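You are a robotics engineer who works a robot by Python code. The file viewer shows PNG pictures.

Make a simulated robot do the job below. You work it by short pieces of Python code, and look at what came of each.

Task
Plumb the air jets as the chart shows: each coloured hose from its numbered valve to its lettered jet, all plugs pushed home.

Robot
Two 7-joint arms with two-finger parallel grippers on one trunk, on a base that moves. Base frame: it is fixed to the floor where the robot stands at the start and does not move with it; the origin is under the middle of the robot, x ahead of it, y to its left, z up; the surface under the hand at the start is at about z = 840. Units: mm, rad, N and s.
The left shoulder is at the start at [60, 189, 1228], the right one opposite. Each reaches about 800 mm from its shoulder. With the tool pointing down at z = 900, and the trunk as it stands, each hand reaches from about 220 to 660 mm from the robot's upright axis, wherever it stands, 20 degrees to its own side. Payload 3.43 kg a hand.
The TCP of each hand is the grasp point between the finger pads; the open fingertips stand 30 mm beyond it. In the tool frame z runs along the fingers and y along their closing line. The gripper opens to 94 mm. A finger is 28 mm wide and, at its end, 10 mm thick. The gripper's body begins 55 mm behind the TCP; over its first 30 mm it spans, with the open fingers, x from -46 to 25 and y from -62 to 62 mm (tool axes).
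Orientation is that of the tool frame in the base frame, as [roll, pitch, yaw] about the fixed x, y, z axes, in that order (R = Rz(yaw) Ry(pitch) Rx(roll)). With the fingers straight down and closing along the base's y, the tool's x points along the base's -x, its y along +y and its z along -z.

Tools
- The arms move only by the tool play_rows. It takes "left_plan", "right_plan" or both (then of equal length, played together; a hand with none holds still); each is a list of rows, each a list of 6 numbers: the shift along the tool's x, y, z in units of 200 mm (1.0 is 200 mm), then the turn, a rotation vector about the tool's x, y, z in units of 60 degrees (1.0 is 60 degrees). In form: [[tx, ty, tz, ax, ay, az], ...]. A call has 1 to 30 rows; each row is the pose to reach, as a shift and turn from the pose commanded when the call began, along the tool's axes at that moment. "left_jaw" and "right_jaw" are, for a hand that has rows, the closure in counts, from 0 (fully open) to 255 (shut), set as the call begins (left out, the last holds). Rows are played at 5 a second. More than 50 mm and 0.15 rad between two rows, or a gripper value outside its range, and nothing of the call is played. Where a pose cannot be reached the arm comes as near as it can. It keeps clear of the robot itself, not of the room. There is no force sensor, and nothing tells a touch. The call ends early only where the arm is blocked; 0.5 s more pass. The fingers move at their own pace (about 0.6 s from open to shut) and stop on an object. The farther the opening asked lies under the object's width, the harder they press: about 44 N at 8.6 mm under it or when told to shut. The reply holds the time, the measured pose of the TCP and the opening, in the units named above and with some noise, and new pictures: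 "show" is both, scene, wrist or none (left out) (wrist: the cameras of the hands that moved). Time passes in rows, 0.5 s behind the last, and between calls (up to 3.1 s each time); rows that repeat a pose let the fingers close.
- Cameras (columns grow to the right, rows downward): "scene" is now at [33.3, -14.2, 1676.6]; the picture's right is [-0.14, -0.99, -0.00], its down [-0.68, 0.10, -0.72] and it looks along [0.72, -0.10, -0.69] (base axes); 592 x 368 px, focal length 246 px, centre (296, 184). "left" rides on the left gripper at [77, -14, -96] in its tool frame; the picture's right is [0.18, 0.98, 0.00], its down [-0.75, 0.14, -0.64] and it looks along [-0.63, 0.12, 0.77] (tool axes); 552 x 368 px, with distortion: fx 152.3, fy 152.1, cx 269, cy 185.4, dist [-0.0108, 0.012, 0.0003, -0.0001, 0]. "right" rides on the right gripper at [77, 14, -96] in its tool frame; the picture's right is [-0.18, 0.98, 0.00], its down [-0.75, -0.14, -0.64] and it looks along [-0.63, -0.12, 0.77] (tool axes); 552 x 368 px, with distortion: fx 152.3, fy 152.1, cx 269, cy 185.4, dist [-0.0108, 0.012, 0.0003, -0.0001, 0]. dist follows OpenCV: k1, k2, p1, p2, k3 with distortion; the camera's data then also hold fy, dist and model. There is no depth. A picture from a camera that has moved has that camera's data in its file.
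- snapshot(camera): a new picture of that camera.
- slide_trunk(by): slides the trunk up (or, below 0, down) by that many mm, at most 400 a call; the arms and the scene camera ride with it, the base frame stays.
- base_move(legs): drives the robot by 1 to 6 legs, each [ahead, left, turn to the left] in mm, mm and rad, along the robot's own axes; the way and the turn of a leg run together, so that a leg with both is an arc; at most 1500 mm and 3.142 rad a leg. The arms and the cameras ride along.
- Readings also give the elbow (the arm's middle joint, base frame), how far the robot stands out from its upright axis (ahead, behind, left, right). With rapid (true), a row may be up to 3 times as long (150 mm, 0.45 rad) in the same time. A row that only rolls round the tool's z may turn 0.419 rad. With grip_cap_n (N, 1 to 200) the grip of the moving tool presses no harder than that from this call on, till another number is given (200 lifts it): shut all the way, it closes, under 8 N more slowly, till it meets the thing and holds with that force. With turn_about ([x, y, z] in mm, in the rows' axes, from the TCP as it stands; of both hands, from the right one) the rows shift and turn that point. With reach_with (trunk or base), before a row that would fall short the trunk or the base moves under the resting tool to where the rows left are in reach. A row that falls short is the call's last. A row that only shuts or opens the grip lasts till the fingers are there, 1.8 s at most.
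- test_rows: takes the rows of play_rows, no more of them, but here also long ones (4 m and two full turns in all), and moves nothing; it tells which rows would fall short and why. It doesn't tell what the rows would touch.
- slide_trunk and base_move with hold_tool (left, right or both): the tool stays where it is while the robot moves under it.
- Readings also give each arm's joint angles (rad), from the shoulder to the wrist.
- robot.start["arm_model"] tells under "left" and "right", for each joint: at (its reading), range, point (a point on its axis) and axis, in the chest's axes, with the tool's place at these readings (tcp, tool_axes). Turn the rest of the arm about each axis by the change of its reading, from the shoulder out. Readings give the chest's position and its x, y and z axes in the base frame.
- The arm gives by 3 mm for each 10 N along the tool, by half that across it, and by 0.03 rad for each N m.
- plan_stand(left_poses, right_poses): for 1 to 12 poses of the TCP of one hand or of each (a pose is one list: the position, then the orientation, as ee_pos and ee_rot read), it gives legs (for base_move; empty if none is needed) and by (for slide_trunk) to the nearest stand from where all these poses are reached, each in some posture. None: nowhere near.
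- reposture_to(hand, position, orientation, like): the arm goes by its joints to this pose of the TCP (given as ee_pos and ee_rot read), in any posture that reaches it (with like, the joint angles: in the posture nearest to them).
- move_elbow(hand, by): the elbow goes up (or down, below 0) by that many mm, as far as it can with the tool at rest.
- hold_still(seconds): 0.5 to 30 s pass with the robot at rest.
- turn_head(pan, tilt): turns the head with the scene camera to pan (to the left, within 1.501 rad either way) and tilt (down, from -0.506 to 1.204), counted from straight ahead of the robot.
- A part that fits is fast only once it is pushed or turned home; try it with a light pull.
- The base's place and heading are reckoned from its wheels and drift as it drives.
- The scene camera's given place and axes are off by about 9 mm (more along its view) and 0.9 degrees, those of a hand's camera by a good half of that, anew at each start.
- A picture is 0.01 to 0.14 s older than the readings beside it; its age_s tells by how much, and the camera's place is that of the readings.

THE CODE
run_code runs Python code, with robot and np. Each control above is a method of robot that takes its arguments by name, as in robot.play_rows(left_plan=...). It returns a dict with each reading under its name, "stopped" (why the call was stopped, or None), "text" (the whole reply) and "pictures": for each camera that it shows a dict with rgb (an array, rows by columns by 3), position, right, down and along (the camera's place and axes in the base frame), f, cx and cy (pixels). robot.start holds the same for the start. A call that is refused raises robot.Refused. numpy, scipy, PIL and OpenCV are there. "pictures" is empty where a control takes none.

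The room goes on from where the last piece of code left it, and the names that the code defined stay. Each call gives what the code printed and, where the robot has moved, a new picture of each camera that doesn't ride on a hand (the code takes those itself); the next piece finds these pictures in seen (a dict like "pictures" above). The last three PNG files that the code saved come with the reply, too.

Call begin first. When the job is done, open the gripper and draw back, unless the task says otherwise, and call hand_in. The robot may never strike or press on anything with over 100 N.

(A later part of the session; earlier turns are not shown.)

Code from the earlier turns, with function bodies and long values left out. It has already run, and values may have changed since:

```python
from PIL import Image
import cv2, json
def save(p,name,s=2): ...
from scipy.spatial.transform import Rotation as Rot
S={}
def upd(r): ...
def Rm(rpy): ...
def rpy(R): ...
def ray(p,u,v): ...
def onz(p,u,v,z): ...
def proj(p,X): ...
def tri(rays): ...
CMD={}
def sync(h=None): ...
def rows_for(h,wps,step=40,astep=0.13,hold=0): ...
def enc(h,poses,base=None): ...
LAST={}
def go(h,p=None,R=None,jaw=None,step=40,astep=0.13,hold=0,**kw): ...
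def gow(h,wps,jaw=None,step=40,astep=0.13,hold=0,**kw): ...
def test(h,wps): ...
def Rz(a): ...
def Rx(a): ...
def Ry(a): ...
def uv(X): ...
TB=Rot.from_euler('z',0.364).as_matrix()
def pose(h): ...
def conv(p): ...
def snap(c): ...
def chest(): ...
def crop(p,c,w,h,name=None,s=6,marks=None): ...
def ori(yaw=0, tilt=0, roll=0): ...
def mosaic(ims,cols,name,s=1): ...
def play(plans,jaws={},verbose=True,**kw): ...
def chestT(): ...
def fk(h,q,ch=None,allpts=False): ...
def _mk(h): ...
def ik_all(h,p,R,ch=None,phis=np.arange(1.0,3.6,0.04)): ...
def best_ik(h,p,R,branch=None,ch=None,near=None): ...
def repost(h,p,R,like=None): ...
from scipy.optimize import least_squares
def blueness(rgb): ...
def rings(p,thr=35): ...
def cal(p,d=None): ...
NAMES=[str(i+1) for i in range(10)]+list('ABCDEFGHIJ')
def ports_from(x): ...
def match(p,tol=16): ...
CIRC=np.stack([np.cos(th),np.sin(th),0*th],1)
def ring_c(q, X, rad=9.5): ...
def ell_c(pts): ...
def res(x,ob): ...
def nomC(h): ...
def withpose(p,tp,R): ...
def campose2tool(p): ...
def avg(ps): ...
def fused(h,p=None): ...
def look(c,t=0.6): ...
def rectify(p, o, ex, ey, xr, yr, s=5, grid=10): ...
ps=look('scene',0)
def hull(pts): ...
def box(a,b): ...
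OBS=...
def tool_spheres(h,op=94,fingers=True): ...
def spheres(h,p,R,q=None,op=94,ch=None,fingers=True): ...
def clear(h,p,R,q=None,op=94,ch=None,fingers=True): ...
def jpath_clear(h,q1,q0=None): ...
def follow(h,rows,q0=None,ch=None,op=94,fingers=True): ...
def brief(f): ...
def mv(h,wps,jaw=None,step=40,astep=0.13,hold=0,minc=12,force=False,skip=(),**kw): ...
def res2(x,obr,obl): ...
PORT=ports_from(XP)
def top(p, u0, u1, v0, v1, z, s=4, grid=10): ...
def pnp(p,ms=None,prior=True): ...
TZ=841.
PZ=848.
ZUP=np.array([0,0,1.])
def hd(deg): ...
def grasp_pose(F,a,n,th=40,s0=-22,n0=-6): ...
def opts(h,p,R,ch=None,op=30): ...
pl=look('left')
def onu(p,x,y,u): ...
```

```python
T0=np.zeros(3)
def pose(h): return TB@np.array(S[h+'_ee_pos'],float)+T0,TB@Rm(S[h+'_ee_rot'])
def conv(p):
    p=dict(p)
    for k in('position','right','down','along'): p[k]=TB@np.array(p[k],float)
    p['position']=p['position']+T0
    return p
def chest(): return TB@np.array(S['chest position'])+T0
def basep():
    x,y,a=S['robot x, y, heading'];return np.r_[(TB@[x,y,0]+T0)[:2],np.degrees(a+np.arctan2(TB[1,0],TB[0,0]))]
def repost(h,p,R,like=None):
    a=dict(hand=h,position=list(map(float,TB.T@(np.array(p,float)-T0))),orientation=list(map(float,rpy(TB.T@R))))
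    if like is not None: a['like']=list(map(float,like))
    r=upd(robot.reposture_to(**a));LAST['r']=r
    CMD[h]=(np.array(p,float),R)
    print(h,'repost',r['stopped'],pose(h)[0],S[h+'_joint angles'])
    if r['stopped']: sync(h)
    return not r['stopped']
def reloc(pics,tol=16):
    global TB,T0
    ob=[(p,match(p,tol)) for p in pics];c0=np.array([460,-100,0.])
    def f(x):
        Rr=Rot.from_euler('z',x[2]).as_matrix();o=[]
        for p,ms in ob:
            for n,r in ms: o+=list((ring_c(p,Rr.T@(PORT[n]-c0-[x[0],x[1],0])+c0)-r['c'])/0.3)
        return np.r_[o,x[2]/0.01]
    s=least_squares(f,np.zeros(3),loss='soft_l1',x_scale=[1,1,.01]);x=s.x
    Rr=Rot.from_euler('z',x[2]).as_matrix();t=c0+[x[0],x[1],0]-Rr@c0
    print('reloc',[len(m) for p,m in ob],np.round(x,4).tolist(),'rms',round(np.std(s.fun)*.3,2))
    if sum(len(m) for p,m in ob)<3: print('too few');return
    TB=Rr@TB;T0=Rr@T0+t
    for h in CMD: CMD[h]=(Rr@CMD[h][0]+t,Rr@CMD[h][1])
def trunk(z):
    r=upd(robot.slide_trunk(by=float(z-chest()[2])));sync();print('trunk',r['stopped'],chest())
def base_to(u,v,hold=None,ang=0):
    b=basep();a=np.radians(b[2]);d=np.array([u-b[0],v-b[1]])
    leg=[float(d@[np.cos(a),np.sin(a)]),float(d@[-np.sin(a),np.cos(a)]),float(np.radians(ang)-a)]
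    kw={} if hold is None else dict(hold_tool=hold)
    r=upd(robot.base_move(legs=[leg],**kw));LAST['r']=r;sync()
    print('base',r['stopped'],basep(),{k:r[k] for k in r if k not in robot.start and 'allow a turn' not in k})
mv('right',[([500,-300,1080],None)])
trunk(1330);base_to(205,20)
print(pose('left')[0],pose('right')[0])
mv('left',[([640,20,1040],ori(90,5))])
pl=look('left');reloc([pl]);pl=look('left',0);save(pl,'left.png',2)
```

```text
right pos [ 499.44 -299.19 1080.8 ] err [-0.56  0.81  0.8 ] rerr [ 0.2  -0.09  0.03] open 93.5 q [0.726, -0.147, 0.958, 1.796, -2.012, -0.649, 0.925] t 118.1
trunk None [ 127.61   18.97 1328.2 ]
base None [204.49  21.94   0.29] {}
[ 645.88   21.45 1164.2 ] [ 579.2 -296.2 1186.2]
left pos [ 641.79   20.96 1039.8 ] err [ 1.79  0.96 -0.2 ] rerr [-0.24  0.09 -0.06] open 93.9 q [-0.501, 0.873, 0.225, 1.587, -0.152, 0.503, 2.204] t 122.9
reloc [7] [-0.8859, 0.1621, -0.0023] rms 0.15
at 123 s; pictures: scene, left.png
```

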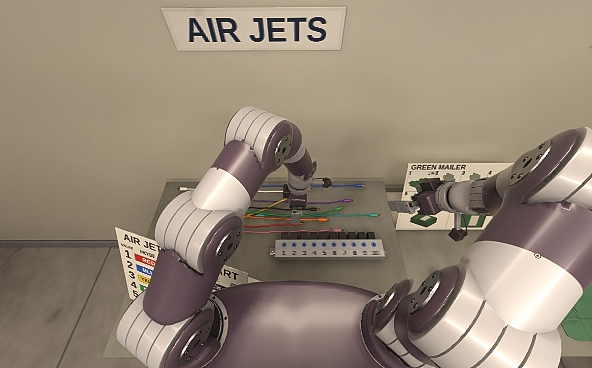

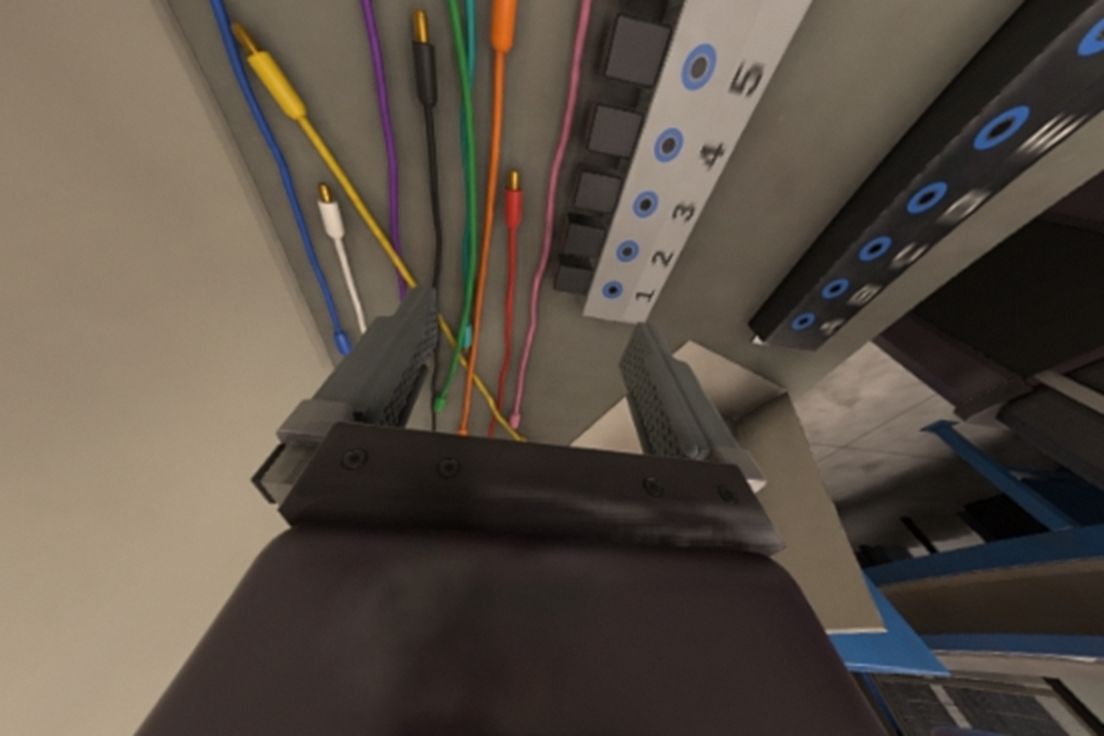

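```python
TH=42
def jaw_for(op): return int(round(255*(1-op/94.)))
def settle(h,p,R,tol=0.5,n=3,use_pnp=False,verbose=True):
    # closed loop on the fused pose
    for i in range(n+1):
        pic=look(h,0.5)
        if use_pnp and len(match(pic,6))>=3: pic=pnp(pic,match(pic,6))
        e=np.array(p)-pic['tcp'];rv=Rot.from_matrix(R@pic['R'].T).as_rotvec()
        if verbose: print(' settle err',e,np.degrees(rv))
        if (np.linalg.norm(e)<tol and np.linalg.norm(rv)<0.01) or i==n: break
        if np.linalg.norm(e)>12: print('too large');break
        Rn=CMD[h][1] if np.linalg.norm(rv)<0.006 else Rot.from_rotvec(rv).as_matrix()@CMD[h][1]
        play({h:[(CMD[h][0]+e,Rn)]},verbose=False)
    return pic
gp,gR=grasp_pose([664,5,PZ],hd(-87),ZUP,TH)
ok=mv('left',[([650,30,1000],ori(90,-25)),(gp+[0,0,90],gR),(gp+[0,0,35],gR)],jaw=jaw_for(30),skip=('vblock',))
if ok:
    pl=settle('left',gp+[0,0,35],gR);save(pl,'left.png',2)
    Image.fromarray(top(pl,610,720,-60,90,PZ,6)).save('z.png')
```

```text
left pos [660.43  39.33 908.3 ] err [-1.74 -0.55  0.82] rerr [-0.24 -0.15  0.05] open 30.1 q [-0.049, 1.21, 0.696, 0.984, 1.447, 0.843, 0.335] t 126.1
 settle err [ 2.5  -0.32 -1.73] [ 0.05  0.2  -0.05]
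 settle err [-0.1  -0.29  1.33] [ 0.07  0.18 -0.06]
 settle err [-0.53 -0.95 -0.66] [ 0.04  0.18 -0.03]
 settle err [ 0.38 -0.08  1.2 ] [ 0.08  0.12 -0.03]
at 130 s; pictures: scene, left.png, z.png
```

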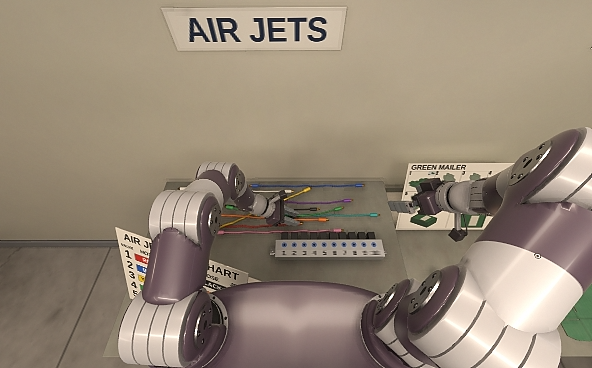

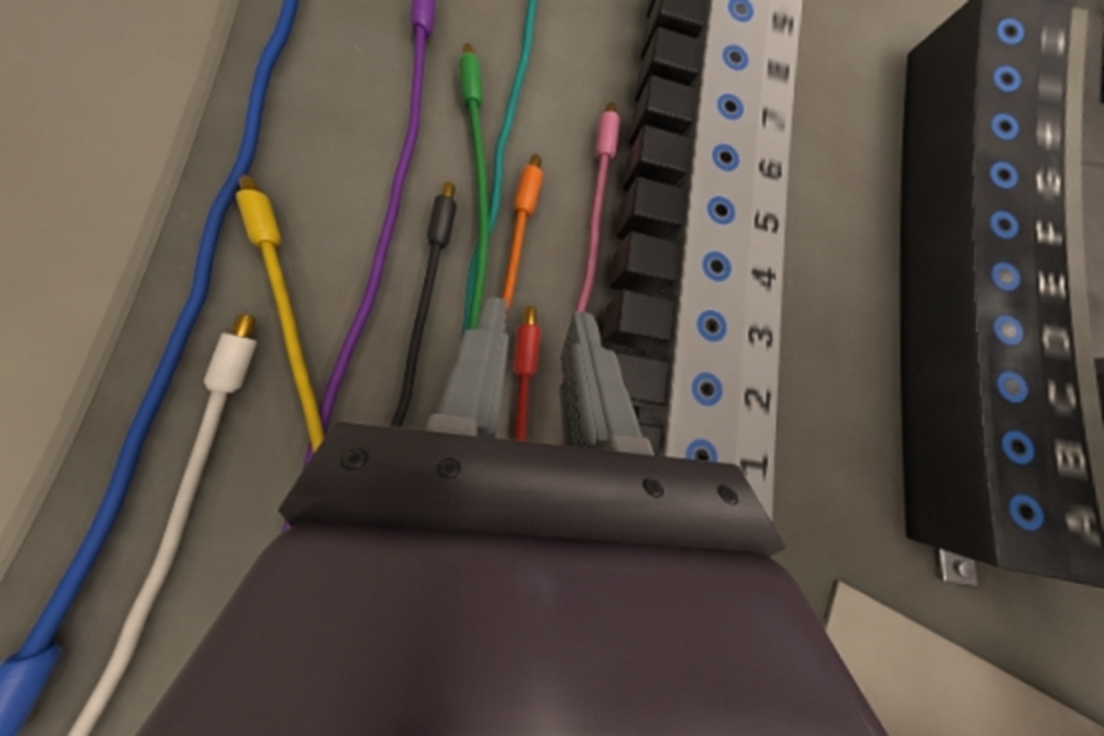

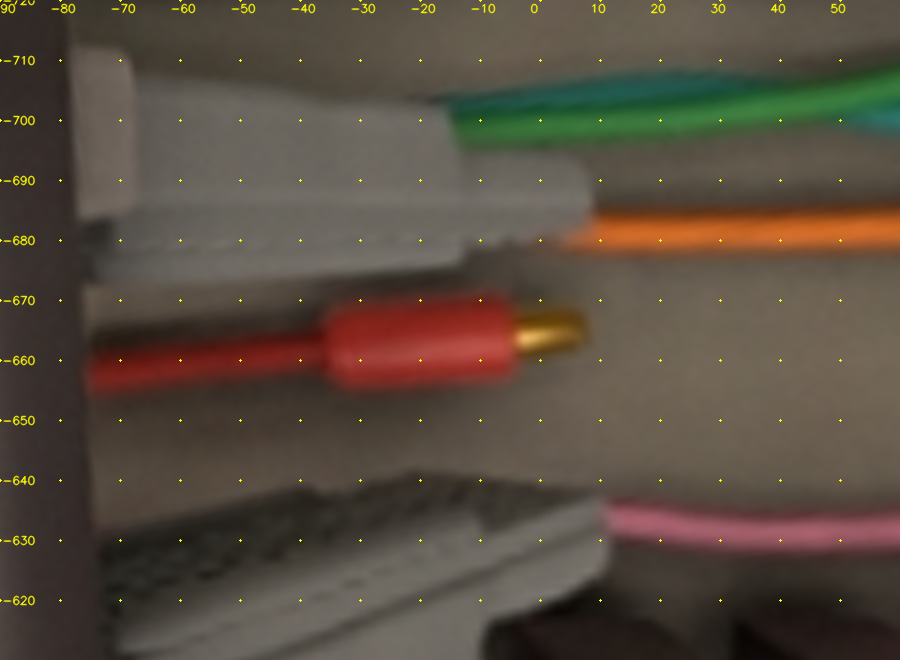

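```python
def meas(h,t=0.5):
    pic=look(h,t);ms=match(pic,6)
    q=pnp(pic,ms) if len(ms)>=2 else pic
    q['fused']=pic['tcp'];q['n']=len(ms);return q
c0=CMD['left'][0].copy()
for d in([0,0,0],[0,0,0],[0,0,1],[0,0,2],[0,0,1],[0,0,0],[1,0,0],[2,0,0],[1,0,0],[0,0,0],[0,1,0],[0,2,0],[0,1,0],[0,0,0]):
    play({'left':[(c0+d,CMD['left'][1])]},verbose=False)
    q=meas('left');print(d,'pnp',q['tcp']-c0,'fk',fk('left',q['q'])[0]-c0,'tcp',pose('left')[0]-c0,q['n'],round(q['rms'],2),chest())
```

```text
[0, 0, 0] pnp [-3.08  0.72 -0.65] fk [-2.72  1.66  0.22] tcp [-2.74  0.71 -0.42] 17 0.05 [ 204.93   22.43 1328.3 ]
[0, 0, 0] pnp [-3.06  0.73 -0.62] fk [-1.87  1.61  1.04] tcp [-2.74  0.71 -0.42] 17 0.05 [ 204.93   22.43 1328.3 ]
[0, 0, 1] pnp [-3.09  0.94  1.19] fk [-2.55  2.5   2.46] tcp [-1.46  0.44  0.88] 17 0.05 [ 204.93   22.43 1328.3 ]
[0, 0, 2] pnp [-3.05  0.95  1.21] fk [-2.55  2.5   2.46] tcp [-1.46  0.44  0.98] 17 0.04 [ 204.93   22.43 1328.3 ]
[0, 0, 1] pnp [-3.07  0.98  1.2 ] fk [-2.55  2.5   2.46] tcp [-1.46  0.44  0.88] 17 0.04 [ 204.93   22.43 1328.3 ]
[0, 0, 0] pnp [-3.14  0.46  0.28] fk [-2.18  1.9   1.51] tcp [-0.85  0.24 -0.32] 17 0.05 [ 204.93   22.43 1328.3 ]
[1, 0, 0] pnp [-3.13  0.46  0.28] fk [-2.18  1.9   1.51] tcp [-0.85  0.24 -0.32] 17 0.05 [ 204.93   22.43 1328.3 ]
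[2, 0, 0] pnp [-2.22  0.96  0.36] fk [-0.71  2.45  2.09] tcp [-0.35  1.18 -0.12] 17 0.05 [ 204.93   22.43 1328.3 ]
[1, 0, 0] pnp [-2.19  0.97  0.37] fk [-0.71  2.45  2.09] tcp [-0.26  1.22 -0.12] 17 0.05 [ 204.93   22.43 1328.3 ]
[0, 0, 0] pnp [-3.25  1.49  0.44] fk [-2.69  3.32  1.48] tcp [-2.76  0.48  1.08] 17 0.04 [ 204.93   22.43 1328.3 ]
[0, 1, 0] pnp [-3.34  2.03  0.53] fk [-2.27  3.3   1.88] tcp [-2.75  1.02  1.18] 17 0.05 [ 204.93   22.43 1328.3 ]
[0, 2, 0] pnp [-2.41  3.5   0.65] fk [-1.15  5.16  1.94] tcp [-1.03  3.81 -0.42] 17 0.05 [ 204.93   22.43 1328.3 ]
[0, 1, 0] pnp [-2.4   2.03  0.76] fk [-0.6   3.3   2.59] tcp [-1.75  2.04  0.48] 17 0.05 [ 204.93   22.43 1328.3 ]
[0, 0, 0] pnp [-3.46  1.55  0.83] fk [-3.16  3.34  1.94] tcp [-3.04  1.23  0.28] 17 0.05 [ 204.93   22.43 1328.3 ]
at 142 s; pictures: scene
```

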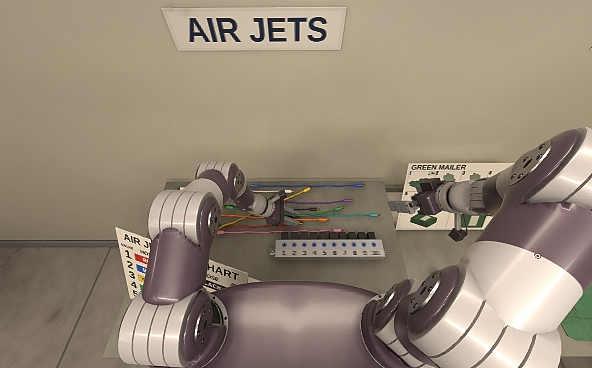

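```python
CORN=np.array([-14,0,30.])
def corner(q): return q['tcp']+q['R']@CORN
def rel(h,d,jaw=None,step=10,hold=0,R=None,**kw):
    return play({h:rows_for(h,[(CMD[h][0]+np.array(d,float),R)],step,hold=hold)},{} if jaw is None else {h:jaw},verbose=False,**kw)
q=meas('left');print(corner(q))
rel('left',np.array([660,-26,corner(q)[2]])-corner(q),jaw=250,step=20)
q=meas('left');print(corner(q),S['left_opening'])
rel('left',np.array([660,-26,846])-corner(q))
for i in range(5):
    q=meas('left');print(corner(q),'cmd z',CMD['left'][0][2],q['n'],round(q['rms'],2),np.degrees(Rot.from_matrix(q['R']@CMD['left'][1].T).as_rotvec()))
    if i<4: rel('left',[0,0,-1.8])
save(q,'left.png',2)
```

```text
[661.39  26.89 876.81]
[659.22 -25.03 875.69] 1.9
[660.48 -28.37 845.38] cmd z 876.7212404727468 6 0.02 [-0.07 -0.03  0.07]
[660.48 -29.06 844.55] cmd z 874.9212404727468 6 0.03 [-0.06 -0.07  0.05]
[660.31 -28.74 842.52] cmd z 873.1212404727469 6 0.02 [-0.08 -0.07  0.06]
[661.09 -28.16 840.84] cmd z 871.3212404727469 6 0.03 [-0.04 -0.01  0.05]
[661.16 -28.66 840.29] cmd z 869.521240472747 6 0.03 [-0.18 -0.11  0.02]
at 150 s; pictures: scene, left.png
```

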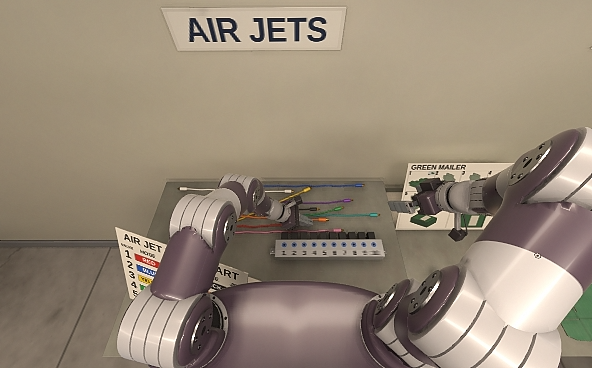

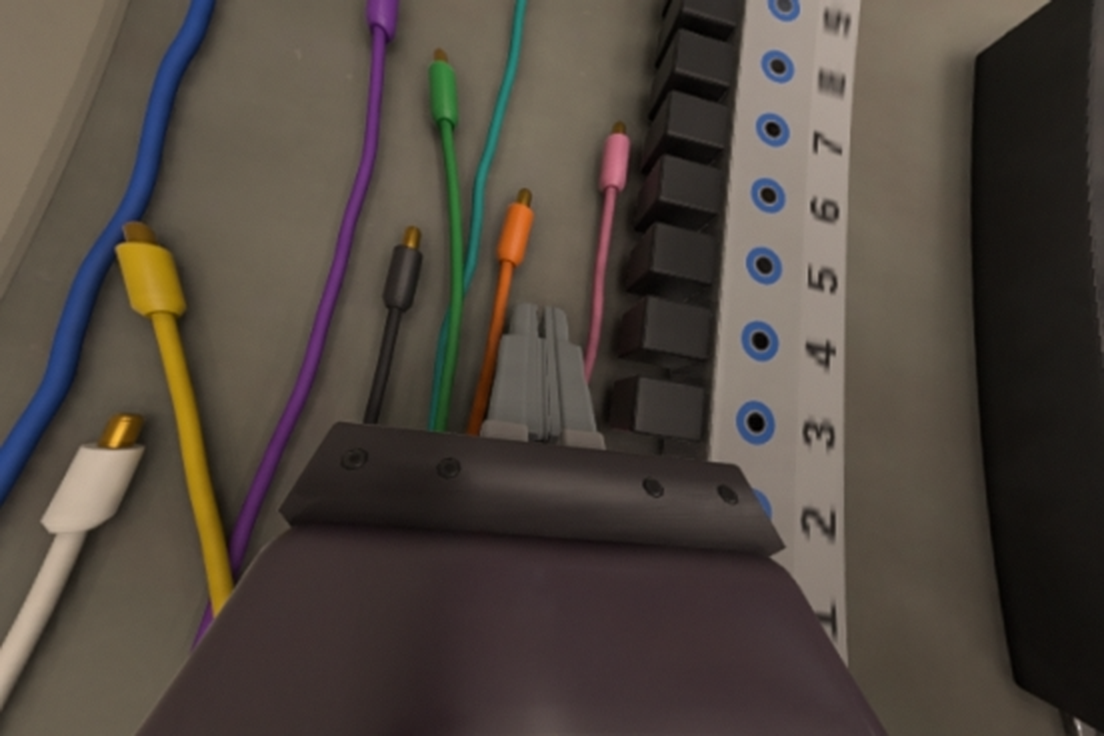

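```python
for i in range(2):
    rel('left',[0,0,-1.5])
    q=meas('left');print(corner(q),'cmd z',CMD['left'][0][2],q['n'],round(q['rms'],2),np.degrees(Rot.from_matrix(q['R']@CMD['left'][1].T).as_rotvec()))
```

```text
[661.13 -28.67 840.27] cmd z 868.021240472747 6 0.03 [-0.29 -0.09  0.01]
[661.13 -28.67 840.2 ] cmd z 866.521240472747 6 0.03 [-0.5  -0.09 -0.02]
at 152 s; pictures: scene
```

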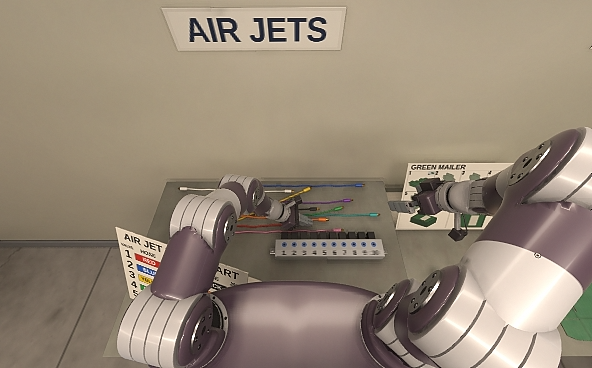

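```python
TZ=840.3;PZ=847.3;OBS['table']=box([205,-1600,700],[875,610,TZ])
rel('left',[0,0,6.2]);q=meas('left');print(corner(q))
rel('left',[3,0,0],jaw=jaw_for(26),hold=3);q=meas('left');print(corner(q),S['left_opening'])
Image.fromarray(top(q,610,720,-60,90,PZ,6)).save('z0.png')
rel('left',np.array([662.3,27,841.3])-corner(q),step=8);q=meas('left');print(corner(q),S['left_opening'])
Image.fromarray(top(q,610,720,-60,90,PZ,6)).save('z.png')
```

```text
[662.14 -28.22 841.47]
[664.7  -28.58 841.84] 25.9
[661.18  27.33 842.05] 25.9
at 158 s; pictures: scene, z0.png, z.png
```

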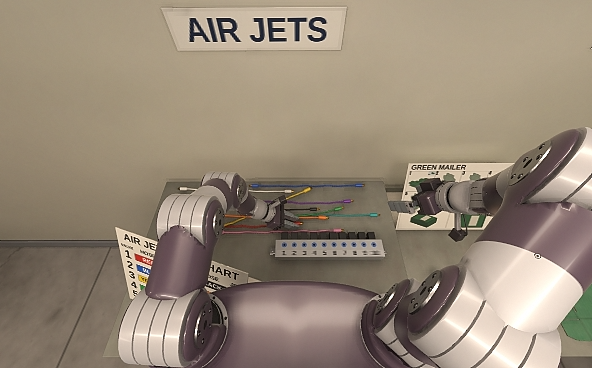

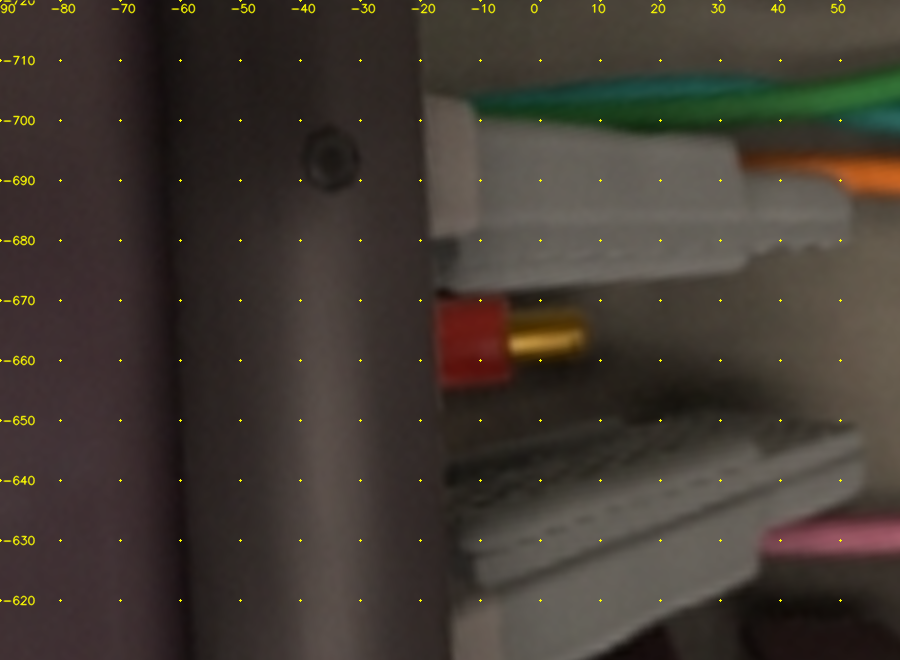

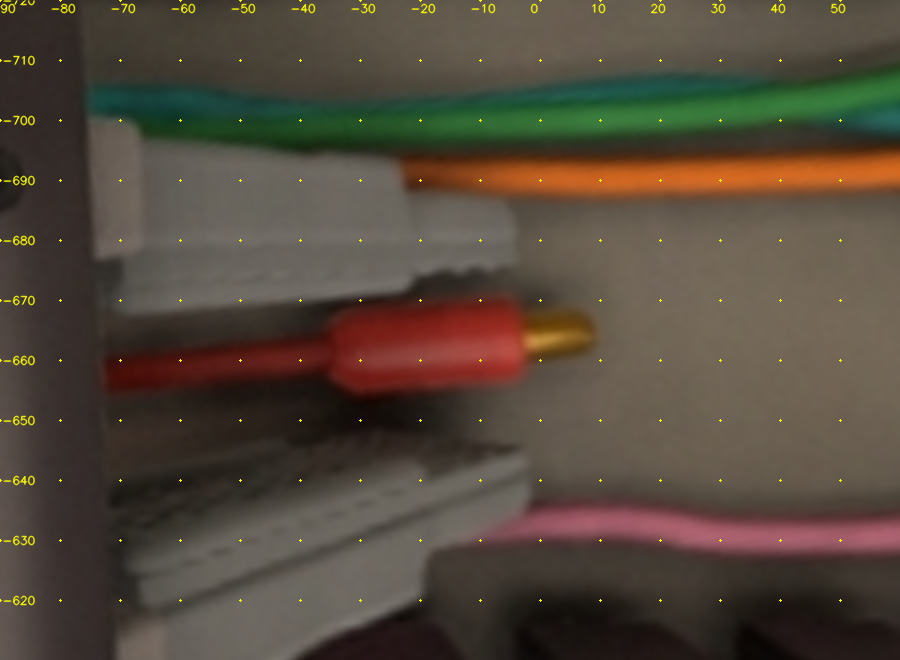

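```python
rel('left',[1,-1.2,-1.0]);q0=meas('left');print(corner(q0))
rel('left',[0,0,0],jaw=255,hold=5);q1=meas('left');print(corner(q1),S['left_opening'])
rel('left',[0,0,40],step=10);q2=meas('left');print(corner(q2),S['left_opening'])
mosaic([crop(q,(268,185),80,90,s=7) for q in(q0,q1,q2)],3,'m.png')
```

```text
[662.06  26.8  841.07]
[661.98  26.34 841.06] 12.2
[660.66  25.78 881.81] 11.9
at 162 s; pictures: scene, m.png
```

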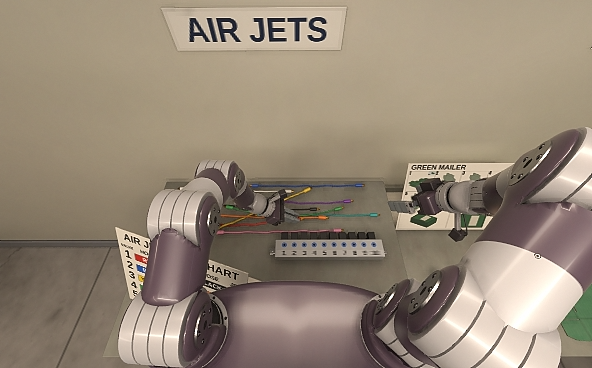

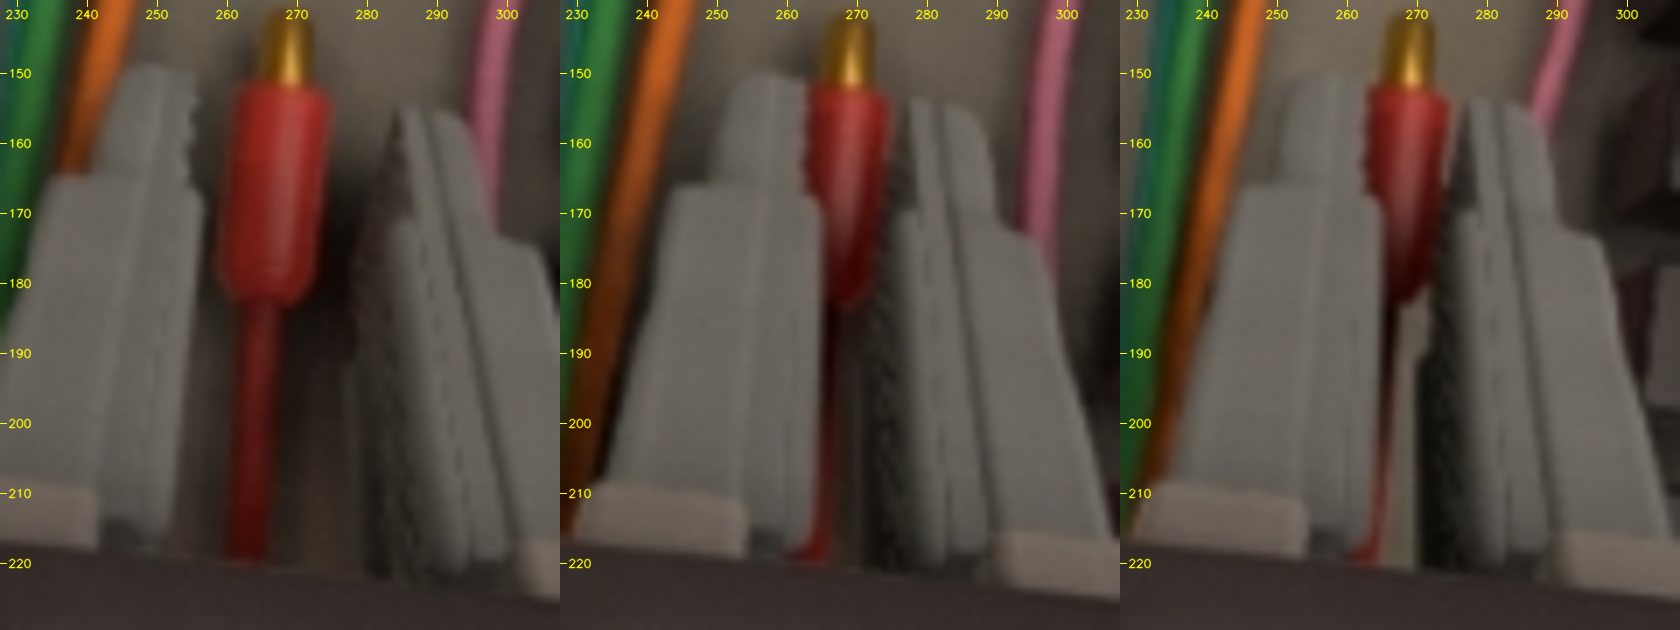

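```python
def onplane(p,x,y,o,n):
    c,d=ray(p,x,y);return c+d*((o-c)@n)/(d@n)
tipw=onz(q1,269.2,141.2,PZ);print('tip',tipw,q1['R'].T@(tipw-q1['tcp']))
HOLD={'left':dict(tip=q1['R'].T@(tipw-q1['tcp']),a=q1['R'].T@np.r_[hd(-87)])}
print(HOLD)
def plug_wps(h,tips,oris):
    return [(np.array(t,float)-R@HOLD[h]['tip'],R) for t,R in zip(tips,oris)]
wps=plug_wps('left',[[655,-5,930],[630,30,940],[600,55,940],[565,65,940]],[ori(93,-48),ori(85,-18),ori(72,12),ori(60,42)])
print(brief(follow('left',rows_for('left',wps),op=12)))
```

```text
tip [664.58  -9.14 847.3 ] [14.45 -0.72 52.24]
{'left': {'tip': array([14.45, -0.72, 52.24]), 'a': array([0.67, 0.  , 0.74])}}
{'ok': True, 'q': array([-0.91,  0.87,  0.66,  1.44, -1.03,  0.81,  2.93]), 'cl': {'chart': 76, 'sign': 271, 'wall': 177, 'table': 64, 'vblock': 27, 'jblock': 110}, 'mg': np.float64(0.07), 'q6': np.float64(0.21)}
at 162 s; pictures: none, as the robot has not moved
```

```python
ok=mv('left',wps,step=25,astep=0.1)
q3=meas('left');save(q3,'left.png',2)
ps=look('scene',0);crop(ps,(270,220),240,130,'z.png',6)
pr=look('right',0);save(pr,'right.png',2)
```

```text
left pos [551.37  45.   987.2 ] err [-0.9   0.61 -1.29] rerr [-0.06 -0.09 -0.26] open 11.9 q [-0.915, 0.955, 0.485, 1.583, -1.072, 0.782, 2.99] t 167.0
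at 168 s; pictures: scene, left.png, z.png, right.png
```

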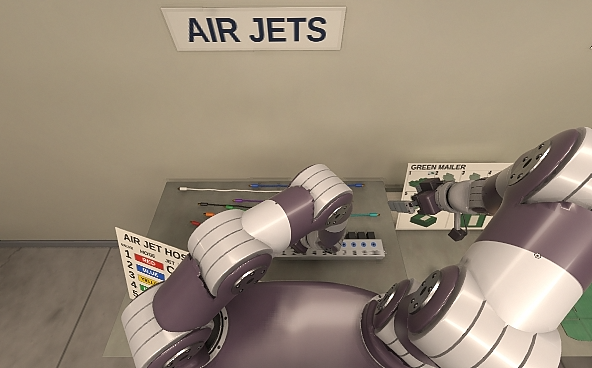

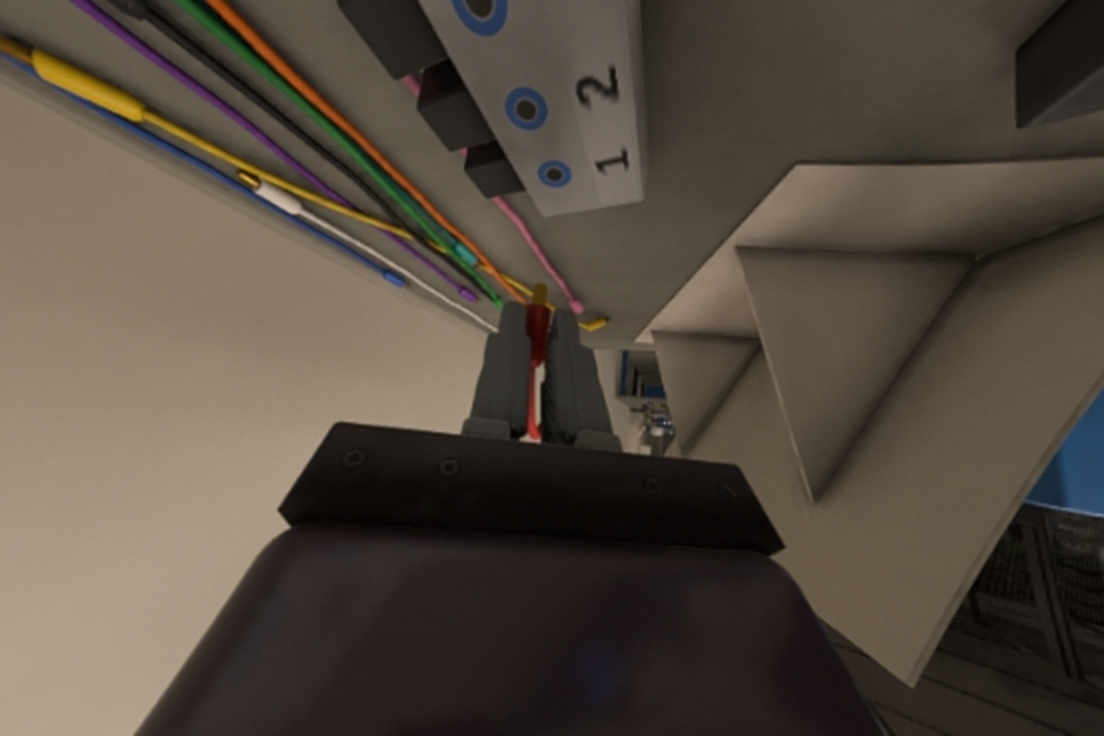

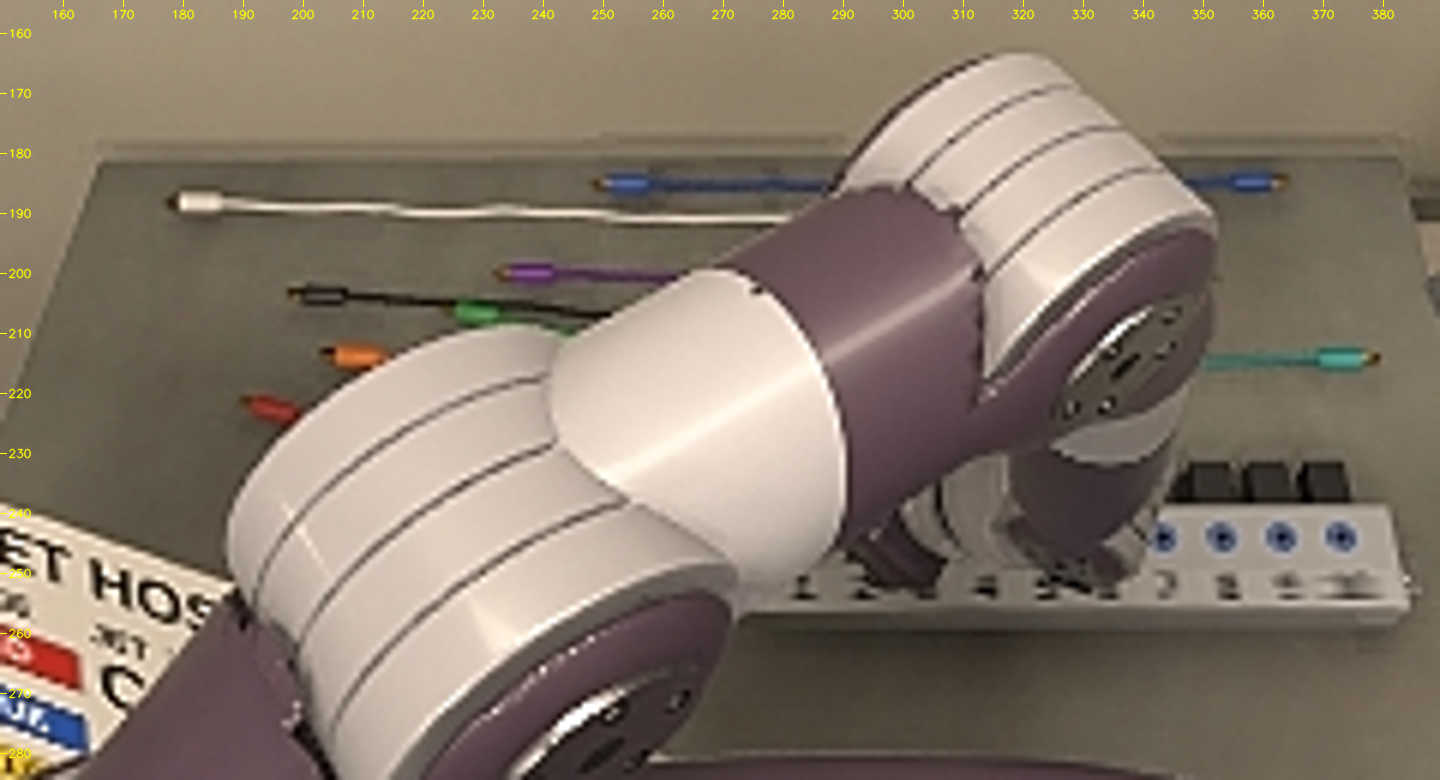

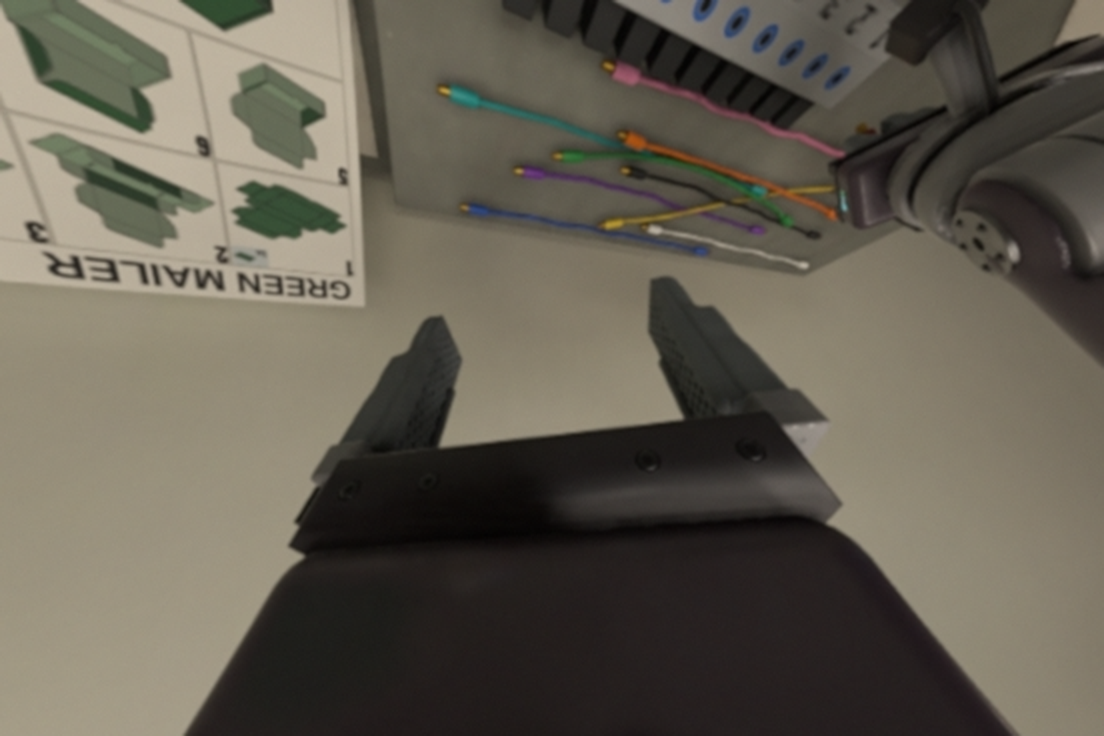

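```python
def tipw(q,h): return q['tcp']+q['R']@HOLD[h]['tip']
print(tipw(q3,'left'),q3['n'],q3['R']@HOLD['left']['a'])
rel('left',PORT['1']+[0,0,12]-tipw(q3,'left'),step=15,R=ori(57,42))
q4=meas('left');print(tipw(q4,'left')-PORT['1'],q4['n'],q4['dx'],q4['R']@HOLD['left']['a'],S['left_joint angles'])
mosaic([crop(q,(268,155),60,70,s=9) for q in(q1,q3,q4)],3,'m.png');save(q4,'left.png',2)
```

```text
[563.07  64.84 940.31] 1 [ 0. -0. -1.]
Traceback (most recent call last):
  File "code37", line 5, in <module>
    q4=meas('left');print(tipw(q4,'left')-PORT['1'],q4['n'],q4['dx'],q4['R']@HOLD['left']['a'],S['left_joint angles'])
                                                            ~~^^^^^^
KeyError: 'dx'
at 169 s; pictures: scene
```

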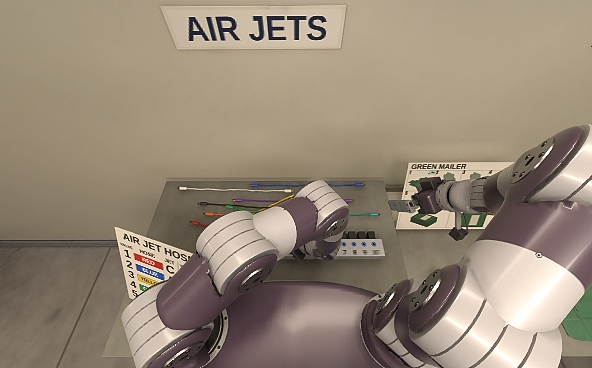

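```python
print(tipw(q4,'left')-PORT['1'],q4['n'],q4['R']@HOLD['left']['a'],S['left_joint angles'],len(rings(q4)))
mosaic([crop(q,(268,150),60,80,s=9) for q in(q1,q3,q4)],3,'m.png');save(q4,'left.png',2)
```

```text
[ 3.14  0.94 12.32] 1 [ 0. -0. -1.] [-0.92, 1.045, 0.609, 1.4, -1.143, 0.766, 3.032] 1
at 169 s; pictures: m.png, left.png
```

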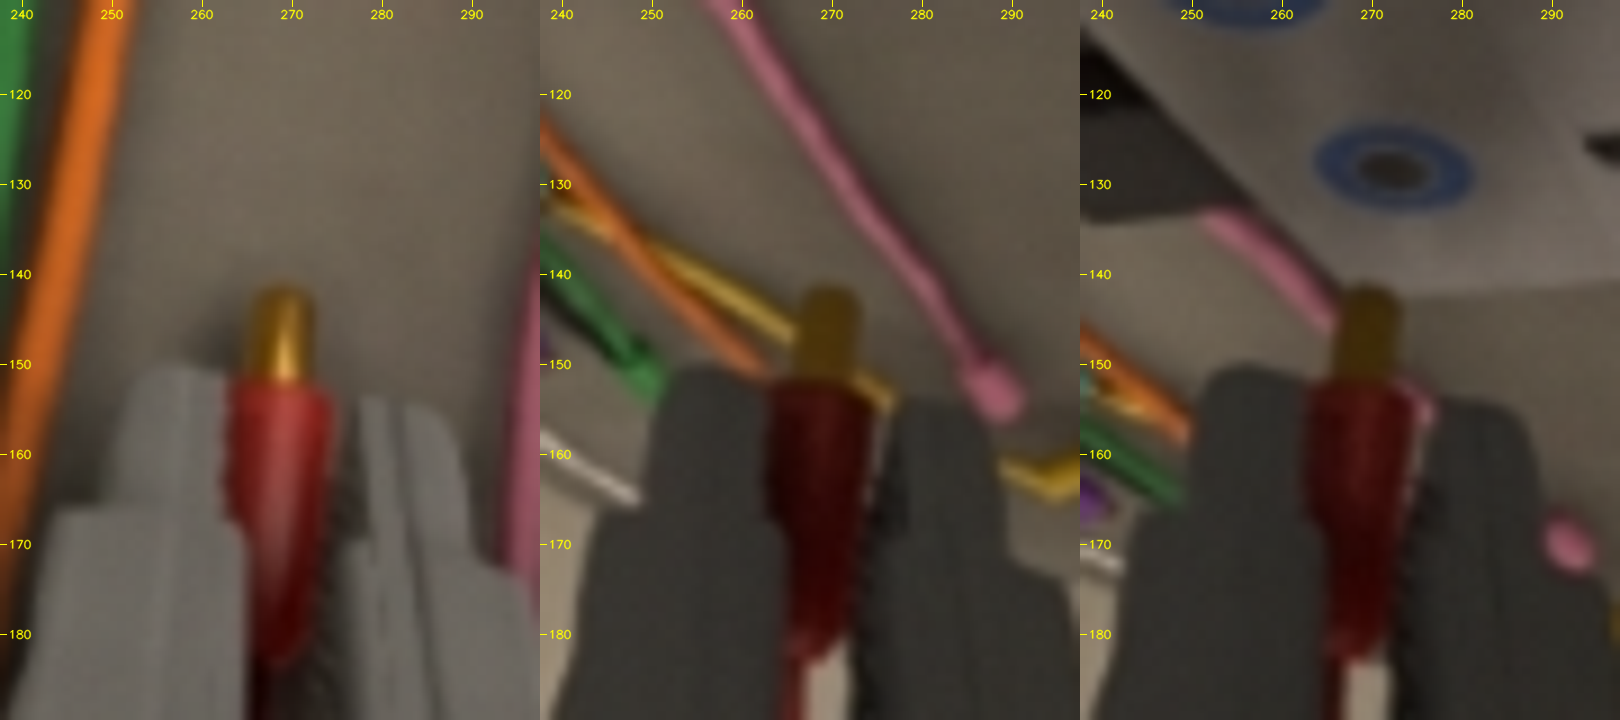

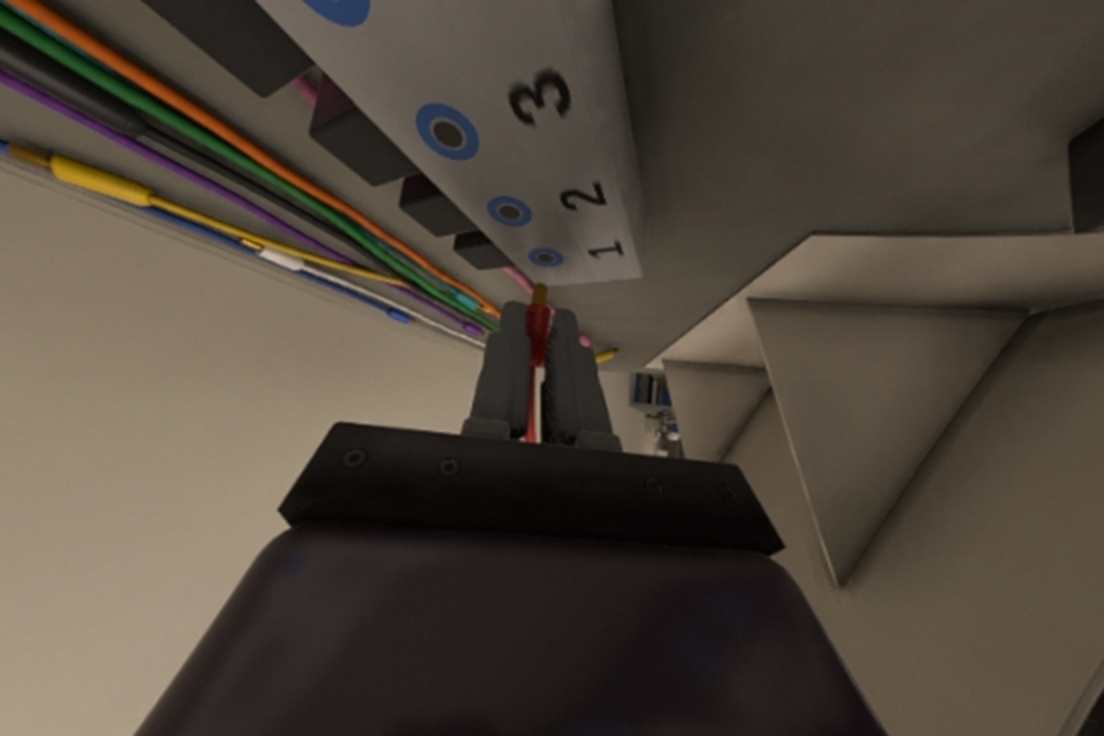

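```python
def pixplane(p,x0,y0,w,h,z,ss=2):
    xs_=x0+(np.arange(w*ss)+.5)/ss-.5;ys_=y0+(np.arange(h*ss)+.5)/ss-.5;X,Y=np.meshgrid(xs_,ys_)
    K=np.array([[p['f'],0,p['cx']],[0,p.get('fy',p['f']),p['cy']],[0,0,1]])
    u=cv2.undistortPoints(np.stack([X,Y],-1).reshape(-1,1,2),K,np.array(p.get('dist',np.zeros(5)))).reshape(*X.shape,2)
    d=u[...,:1]*p['right']+u[...,1:]*p['down']+p['along']
    t=(z-p['position'][2])/np.minimum(d[...,2],-1e-3)
    return p['position'][:2]+d[...,:2]*t[...,None]
RO,RI=10.,5.5
def fit_ring(p,X,search=6,free=False):
    if (X-p['position'])@p['along']<25: return None
    pts=proj(p,X+CIRC*(RO+2+search*.6));H,W=p['rgb'].shape[:2]
    pin=proj(p,X+CIRC*RO)
    if pin.min()<1 or pin[:,0].max()>W-2 or pin[:,1].max()>H-2: return None
    x0,y0=np.maximum(np.floor(pts.min(0)).astype(int)-2,0);x1,y1=np.minimum(np.ceil(pts.max(0)).astype(int)+3,[W,H])
    w,h=x1-x0,y1-y0
    if w*h>12000 or min(w,h)<7: return None
    f=p['rgb'][y0:y1,x0:x1].astype(float);B=np.clip(f[...,2]-f[...,0],-14,None)
    B=np.where(f[...,1]<f[...,0]-12,np.minimum(B,-5),B)      # purple / pink are no ring
    if B.max()<12: return None
    P=pixplane(p,x0,y0,w,h,X[2])-X[:2]
    g=np.maximum(np.linalg.norm(np.gradient(P,axis=0),axis=-1),np.linalg.norm(np.gradient(P,axis=1),axis=-1))
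    def model(c,ro=RO,ri=RI,sg=0.9):
        r=np.linalg.norm(P-c,axis=-1);m=np.clip((ro-r)/g+.5,0,1)*np.clip((r-ri)/g+.5,0,1)
        m=cv2.GaussianBlur(m,(0,0),sg*2);return m.reshape(h,2,w,2).mean((1,3))
    best=None
    for a in np.arange(-search,search+.1,2):
        for b in np.arange(-search,search+.1,2):
            m=model(np.array([a,b]));cc=np.corrcoef(m.ravel(),B.ravel())[0,1]
            if best is None or cc>best[0]: best=(cc,a,b,m)
    if not best[0]>0.55: return None
    A,o=np.polyfit(best[3].ravel(),B.ravel(),1)
    if A<12: return None
    if free: fn=lambda x:((x[2]*model(x[:2],x[4],x[5],x[6])+x[3]-B)/A).ravel();xx=[best[1],best[2],A,o,RO,RI,.9]
    else: fn=lambda x:((x[2]*model(x[:2])+x[3]-B)/A).ravel();xx=[best[1],best[2],A,o]
    s=least_squares(fn,np.array(xx,float)+1e-3,loss='cauchy',f_scale=0.15,diff_step=None)
    m=model(s.x[:2]);r=s.fun.reshape(h,w);e=np.sqrt(np.sum(m*r*r)/m.sum())/max(m.max(),.3)*A/max(s.x[2],1)
    Xo=X+[s.x[0],s.x[1],0]
    return dict(c=ring_c(p,Xo),X=Xo,e=e,x=s.x)
for q in(q4,q2):
    for n in NAMES:
        r=fit_ring(q,PORT[n],free=True)
        if r: print(n,r['x'],round(r['e'],3))
```

```text
1 [ -0.28  -2.03  47.38 -14.11   9.13   5.15   1.22] 0.03
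2 [ -0.33  -1.56  47.15 -13.79   9.15   5.33   1.17] 0.027
3 [ -0.32  -1.07  54.3  -13.61   9.19   5.36   1.1 ] 0.026
1 [ -0.    -0.44  73.75 -12.87   8.88   4.88   0.92] 0.385
2 [ -0.01   0.02  76.84 -14.03   9.34   4.95   0.94] 0.035
3 [  0.    -0.01  80.66 -14.05   9.39   4.82   0.94] 0.026
4 [ -0.01  -0.02  84.45 -14.09   9.34   4.76   0.97] 0.028
5 [  0.02  -0.05  84.18 -14.12   9.39   4.66   0.95] 0.035
6 [  0.06   0.    82.94 -14.14   9.4    4.65   0.9 ] 0.025
7 [  0.     0.04  85.62 -14.17   9.38   4.54   0.97] 0.032
8 [  0.07   0.04  83.39 -14.17   9.39   4.45   0.96] 0.033
9 [ -0.01   0.16  80.29 -14.17   9.49   4.2    0.9 ] 0.037
A [-0.01  0.09 91.29 -6.6   9.74  5.21  1.26] 0.027
B [-0.    0.07 97.78 -5.76  9.8   5.24  1.25] 0.015
C [ 0.01  0.09 96.83 -6.53  9.7   5.66  1.23] 0.033
D [ 0.01 -0.01 75.96 -7.53 10.    5.46  1.05] 0.042
E [ 0.   -0.1  91.   -7.61  9.86  5.6   1.17] 0.047
F [ -0.06  -0.01 103.44  -7.53   9.81   5.22   1.26] 0.015
G [  0.01  -0.04 103.14  -8.96   9.86   4.99   1.22] 0.015
H [ -0.08  -0.06 102.21  -9.92   9.95   4.82   1.16] 0.015
I [  0.04   0.02 110.44 -10.49   9.84   5.08   1.17] 0.019
J [  0.06   0.1  111.27 -11.54   9.91   4.96   1.2 ] 0.021
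at 169 s; pictures: none, as the robot has not moved
```

```python
RO,RI=9.5,5.0
fit_ring.__defaults__=(6,False)
import types
src_old=match
def match(p,tol=6,emax=0.13):
    out=[]
    for n in NAMES:
        X=PORT[n];d=X-p['position']
        if np.linalg.norm(d)>520 or -d[2]/np.linalg.norm(d)<0.18: continue
        r=fit_ring(p,X,search=min(tol,14)//2*2)
        if r and r['e']<emax and np.linalg.norm(r['X']-X)<tol+2: out.append((n,r))
    return out
def meas(h,t=0.5):
    pic=look(h,t);ms=match(pic,6)
    q=pnp(pic,ms) if len(ms)>=1 else dict(pic,dx=np.zeros(6),rms=0)
    q['fused']=pic['tcp'];q['n']=len(ms);q['seen']=[n for n,r in ms];return q
def align(h,target,tol=0.7,n=5,zt=1.2):
    for i in range(n+1):
        q=meas(h);e=np.array(target)-tipw(q,h);print('  err',e,q['seen'],round(q['rms'],2))
        if (np.linalg.norm(e[:2])<tol and abs(e[2])<zt) or i==n: break
        if np.linalg.norm(e)>25: print('too far');break
        rel(h,e*(1 if np.linalg.norm(e)>2 else 0.8))
    return q
R_=ori(63,42)
go('left',CMD['left'][0]+CMD['left'][1]@HOLD['left']['tip']-R_@HOLD['left']['tip'],R_)
q=align('left',PORT['1']+[0,0,4])
def tipcrop(q,h,port=None,s=9):
    c=proj(q,tipw(q,h))[0];mk=[c]
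    if port: mk.append(proj(q,PORT[port])[0])
    return crop(q,c+[0,8],60,60,s=s,marks=mk)
Image.fromarray(tipcrop(q,'left','1')).save('z.png')
```

```text
left pos [552.02  43.   936.8 ] err [-0.62 -0.13 -0.81] rerr [-0.05 -0.1   0.06] open 11.9 q [-0.906, 1.08, 0.562, 1.367, -1.016, 0.796, 2.979] t 169.9
  err [-0.81 -1.12 -8.32] ['1', '2', '3'] 0.02
  err [-0.41  0.46 -0.34] ['1', '2', '3'] 0.03
at 171 s; pictures: scene, z.png
```

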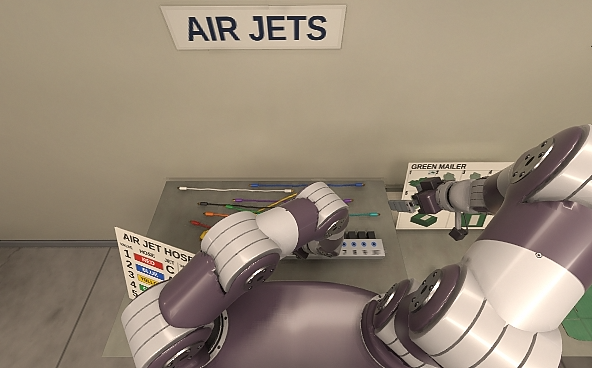

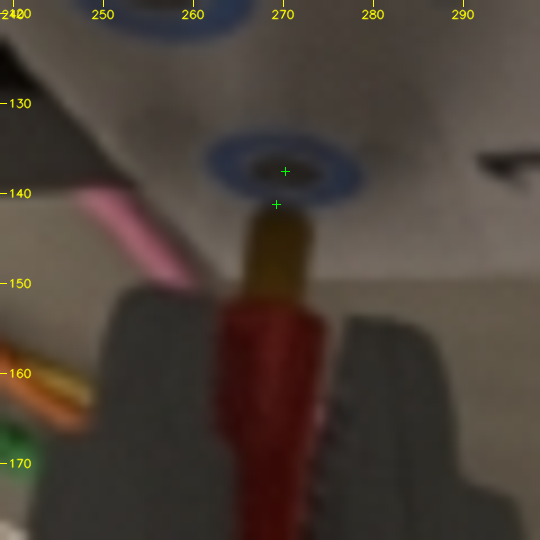

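```python
ims=[];z0=CMD['left'][0][2]-(tipw(q,'left')-PORT['1'])[2]
for i in range(4):
    rel('left',[0,0,-3.5],step=2)
    q=meas('left');print('cmd',round(CMD['left'][0][2]-z0,1),'tip',tipw(q,'left')-PORT['1'],q['seen'],np.degrees(Rot.from_matrix(q['R']@CMD['left'][1].T).as_rotvec()),S['left_opening'])
    ims.append(crop(q,(269,150),50,60,s=8,marks=[proj(q,PORT['1'])[0]]))
    if (tipw(q,'left')-PORT['1'])[2]-(CMD['left'][0][2]-z0)>3: break
mosaic(ims,4,'m.png')
```

```text
cmd 0.8 tip [ 0.49 -0.44  0.45] ['2', '3'] [-0.04 -0.16  0.16] 11.9
cmd -2.7 tip [ 0.45  0.8  -2.87] ['2', '3'] [-0.   -0.21  0.12] 11.9
cmd -6.2 tip [ 1.14  0.64 -4.95] ['2', '3'] [ 0.39 -0.63 -0.03] 11.9
cmd -9.7 tip [ 1.25  0.78 -9.11] ['2', '3'] [ 0.52 -0.65  0.02] 11.9
at 176 s; pictures: scene, m.png
```

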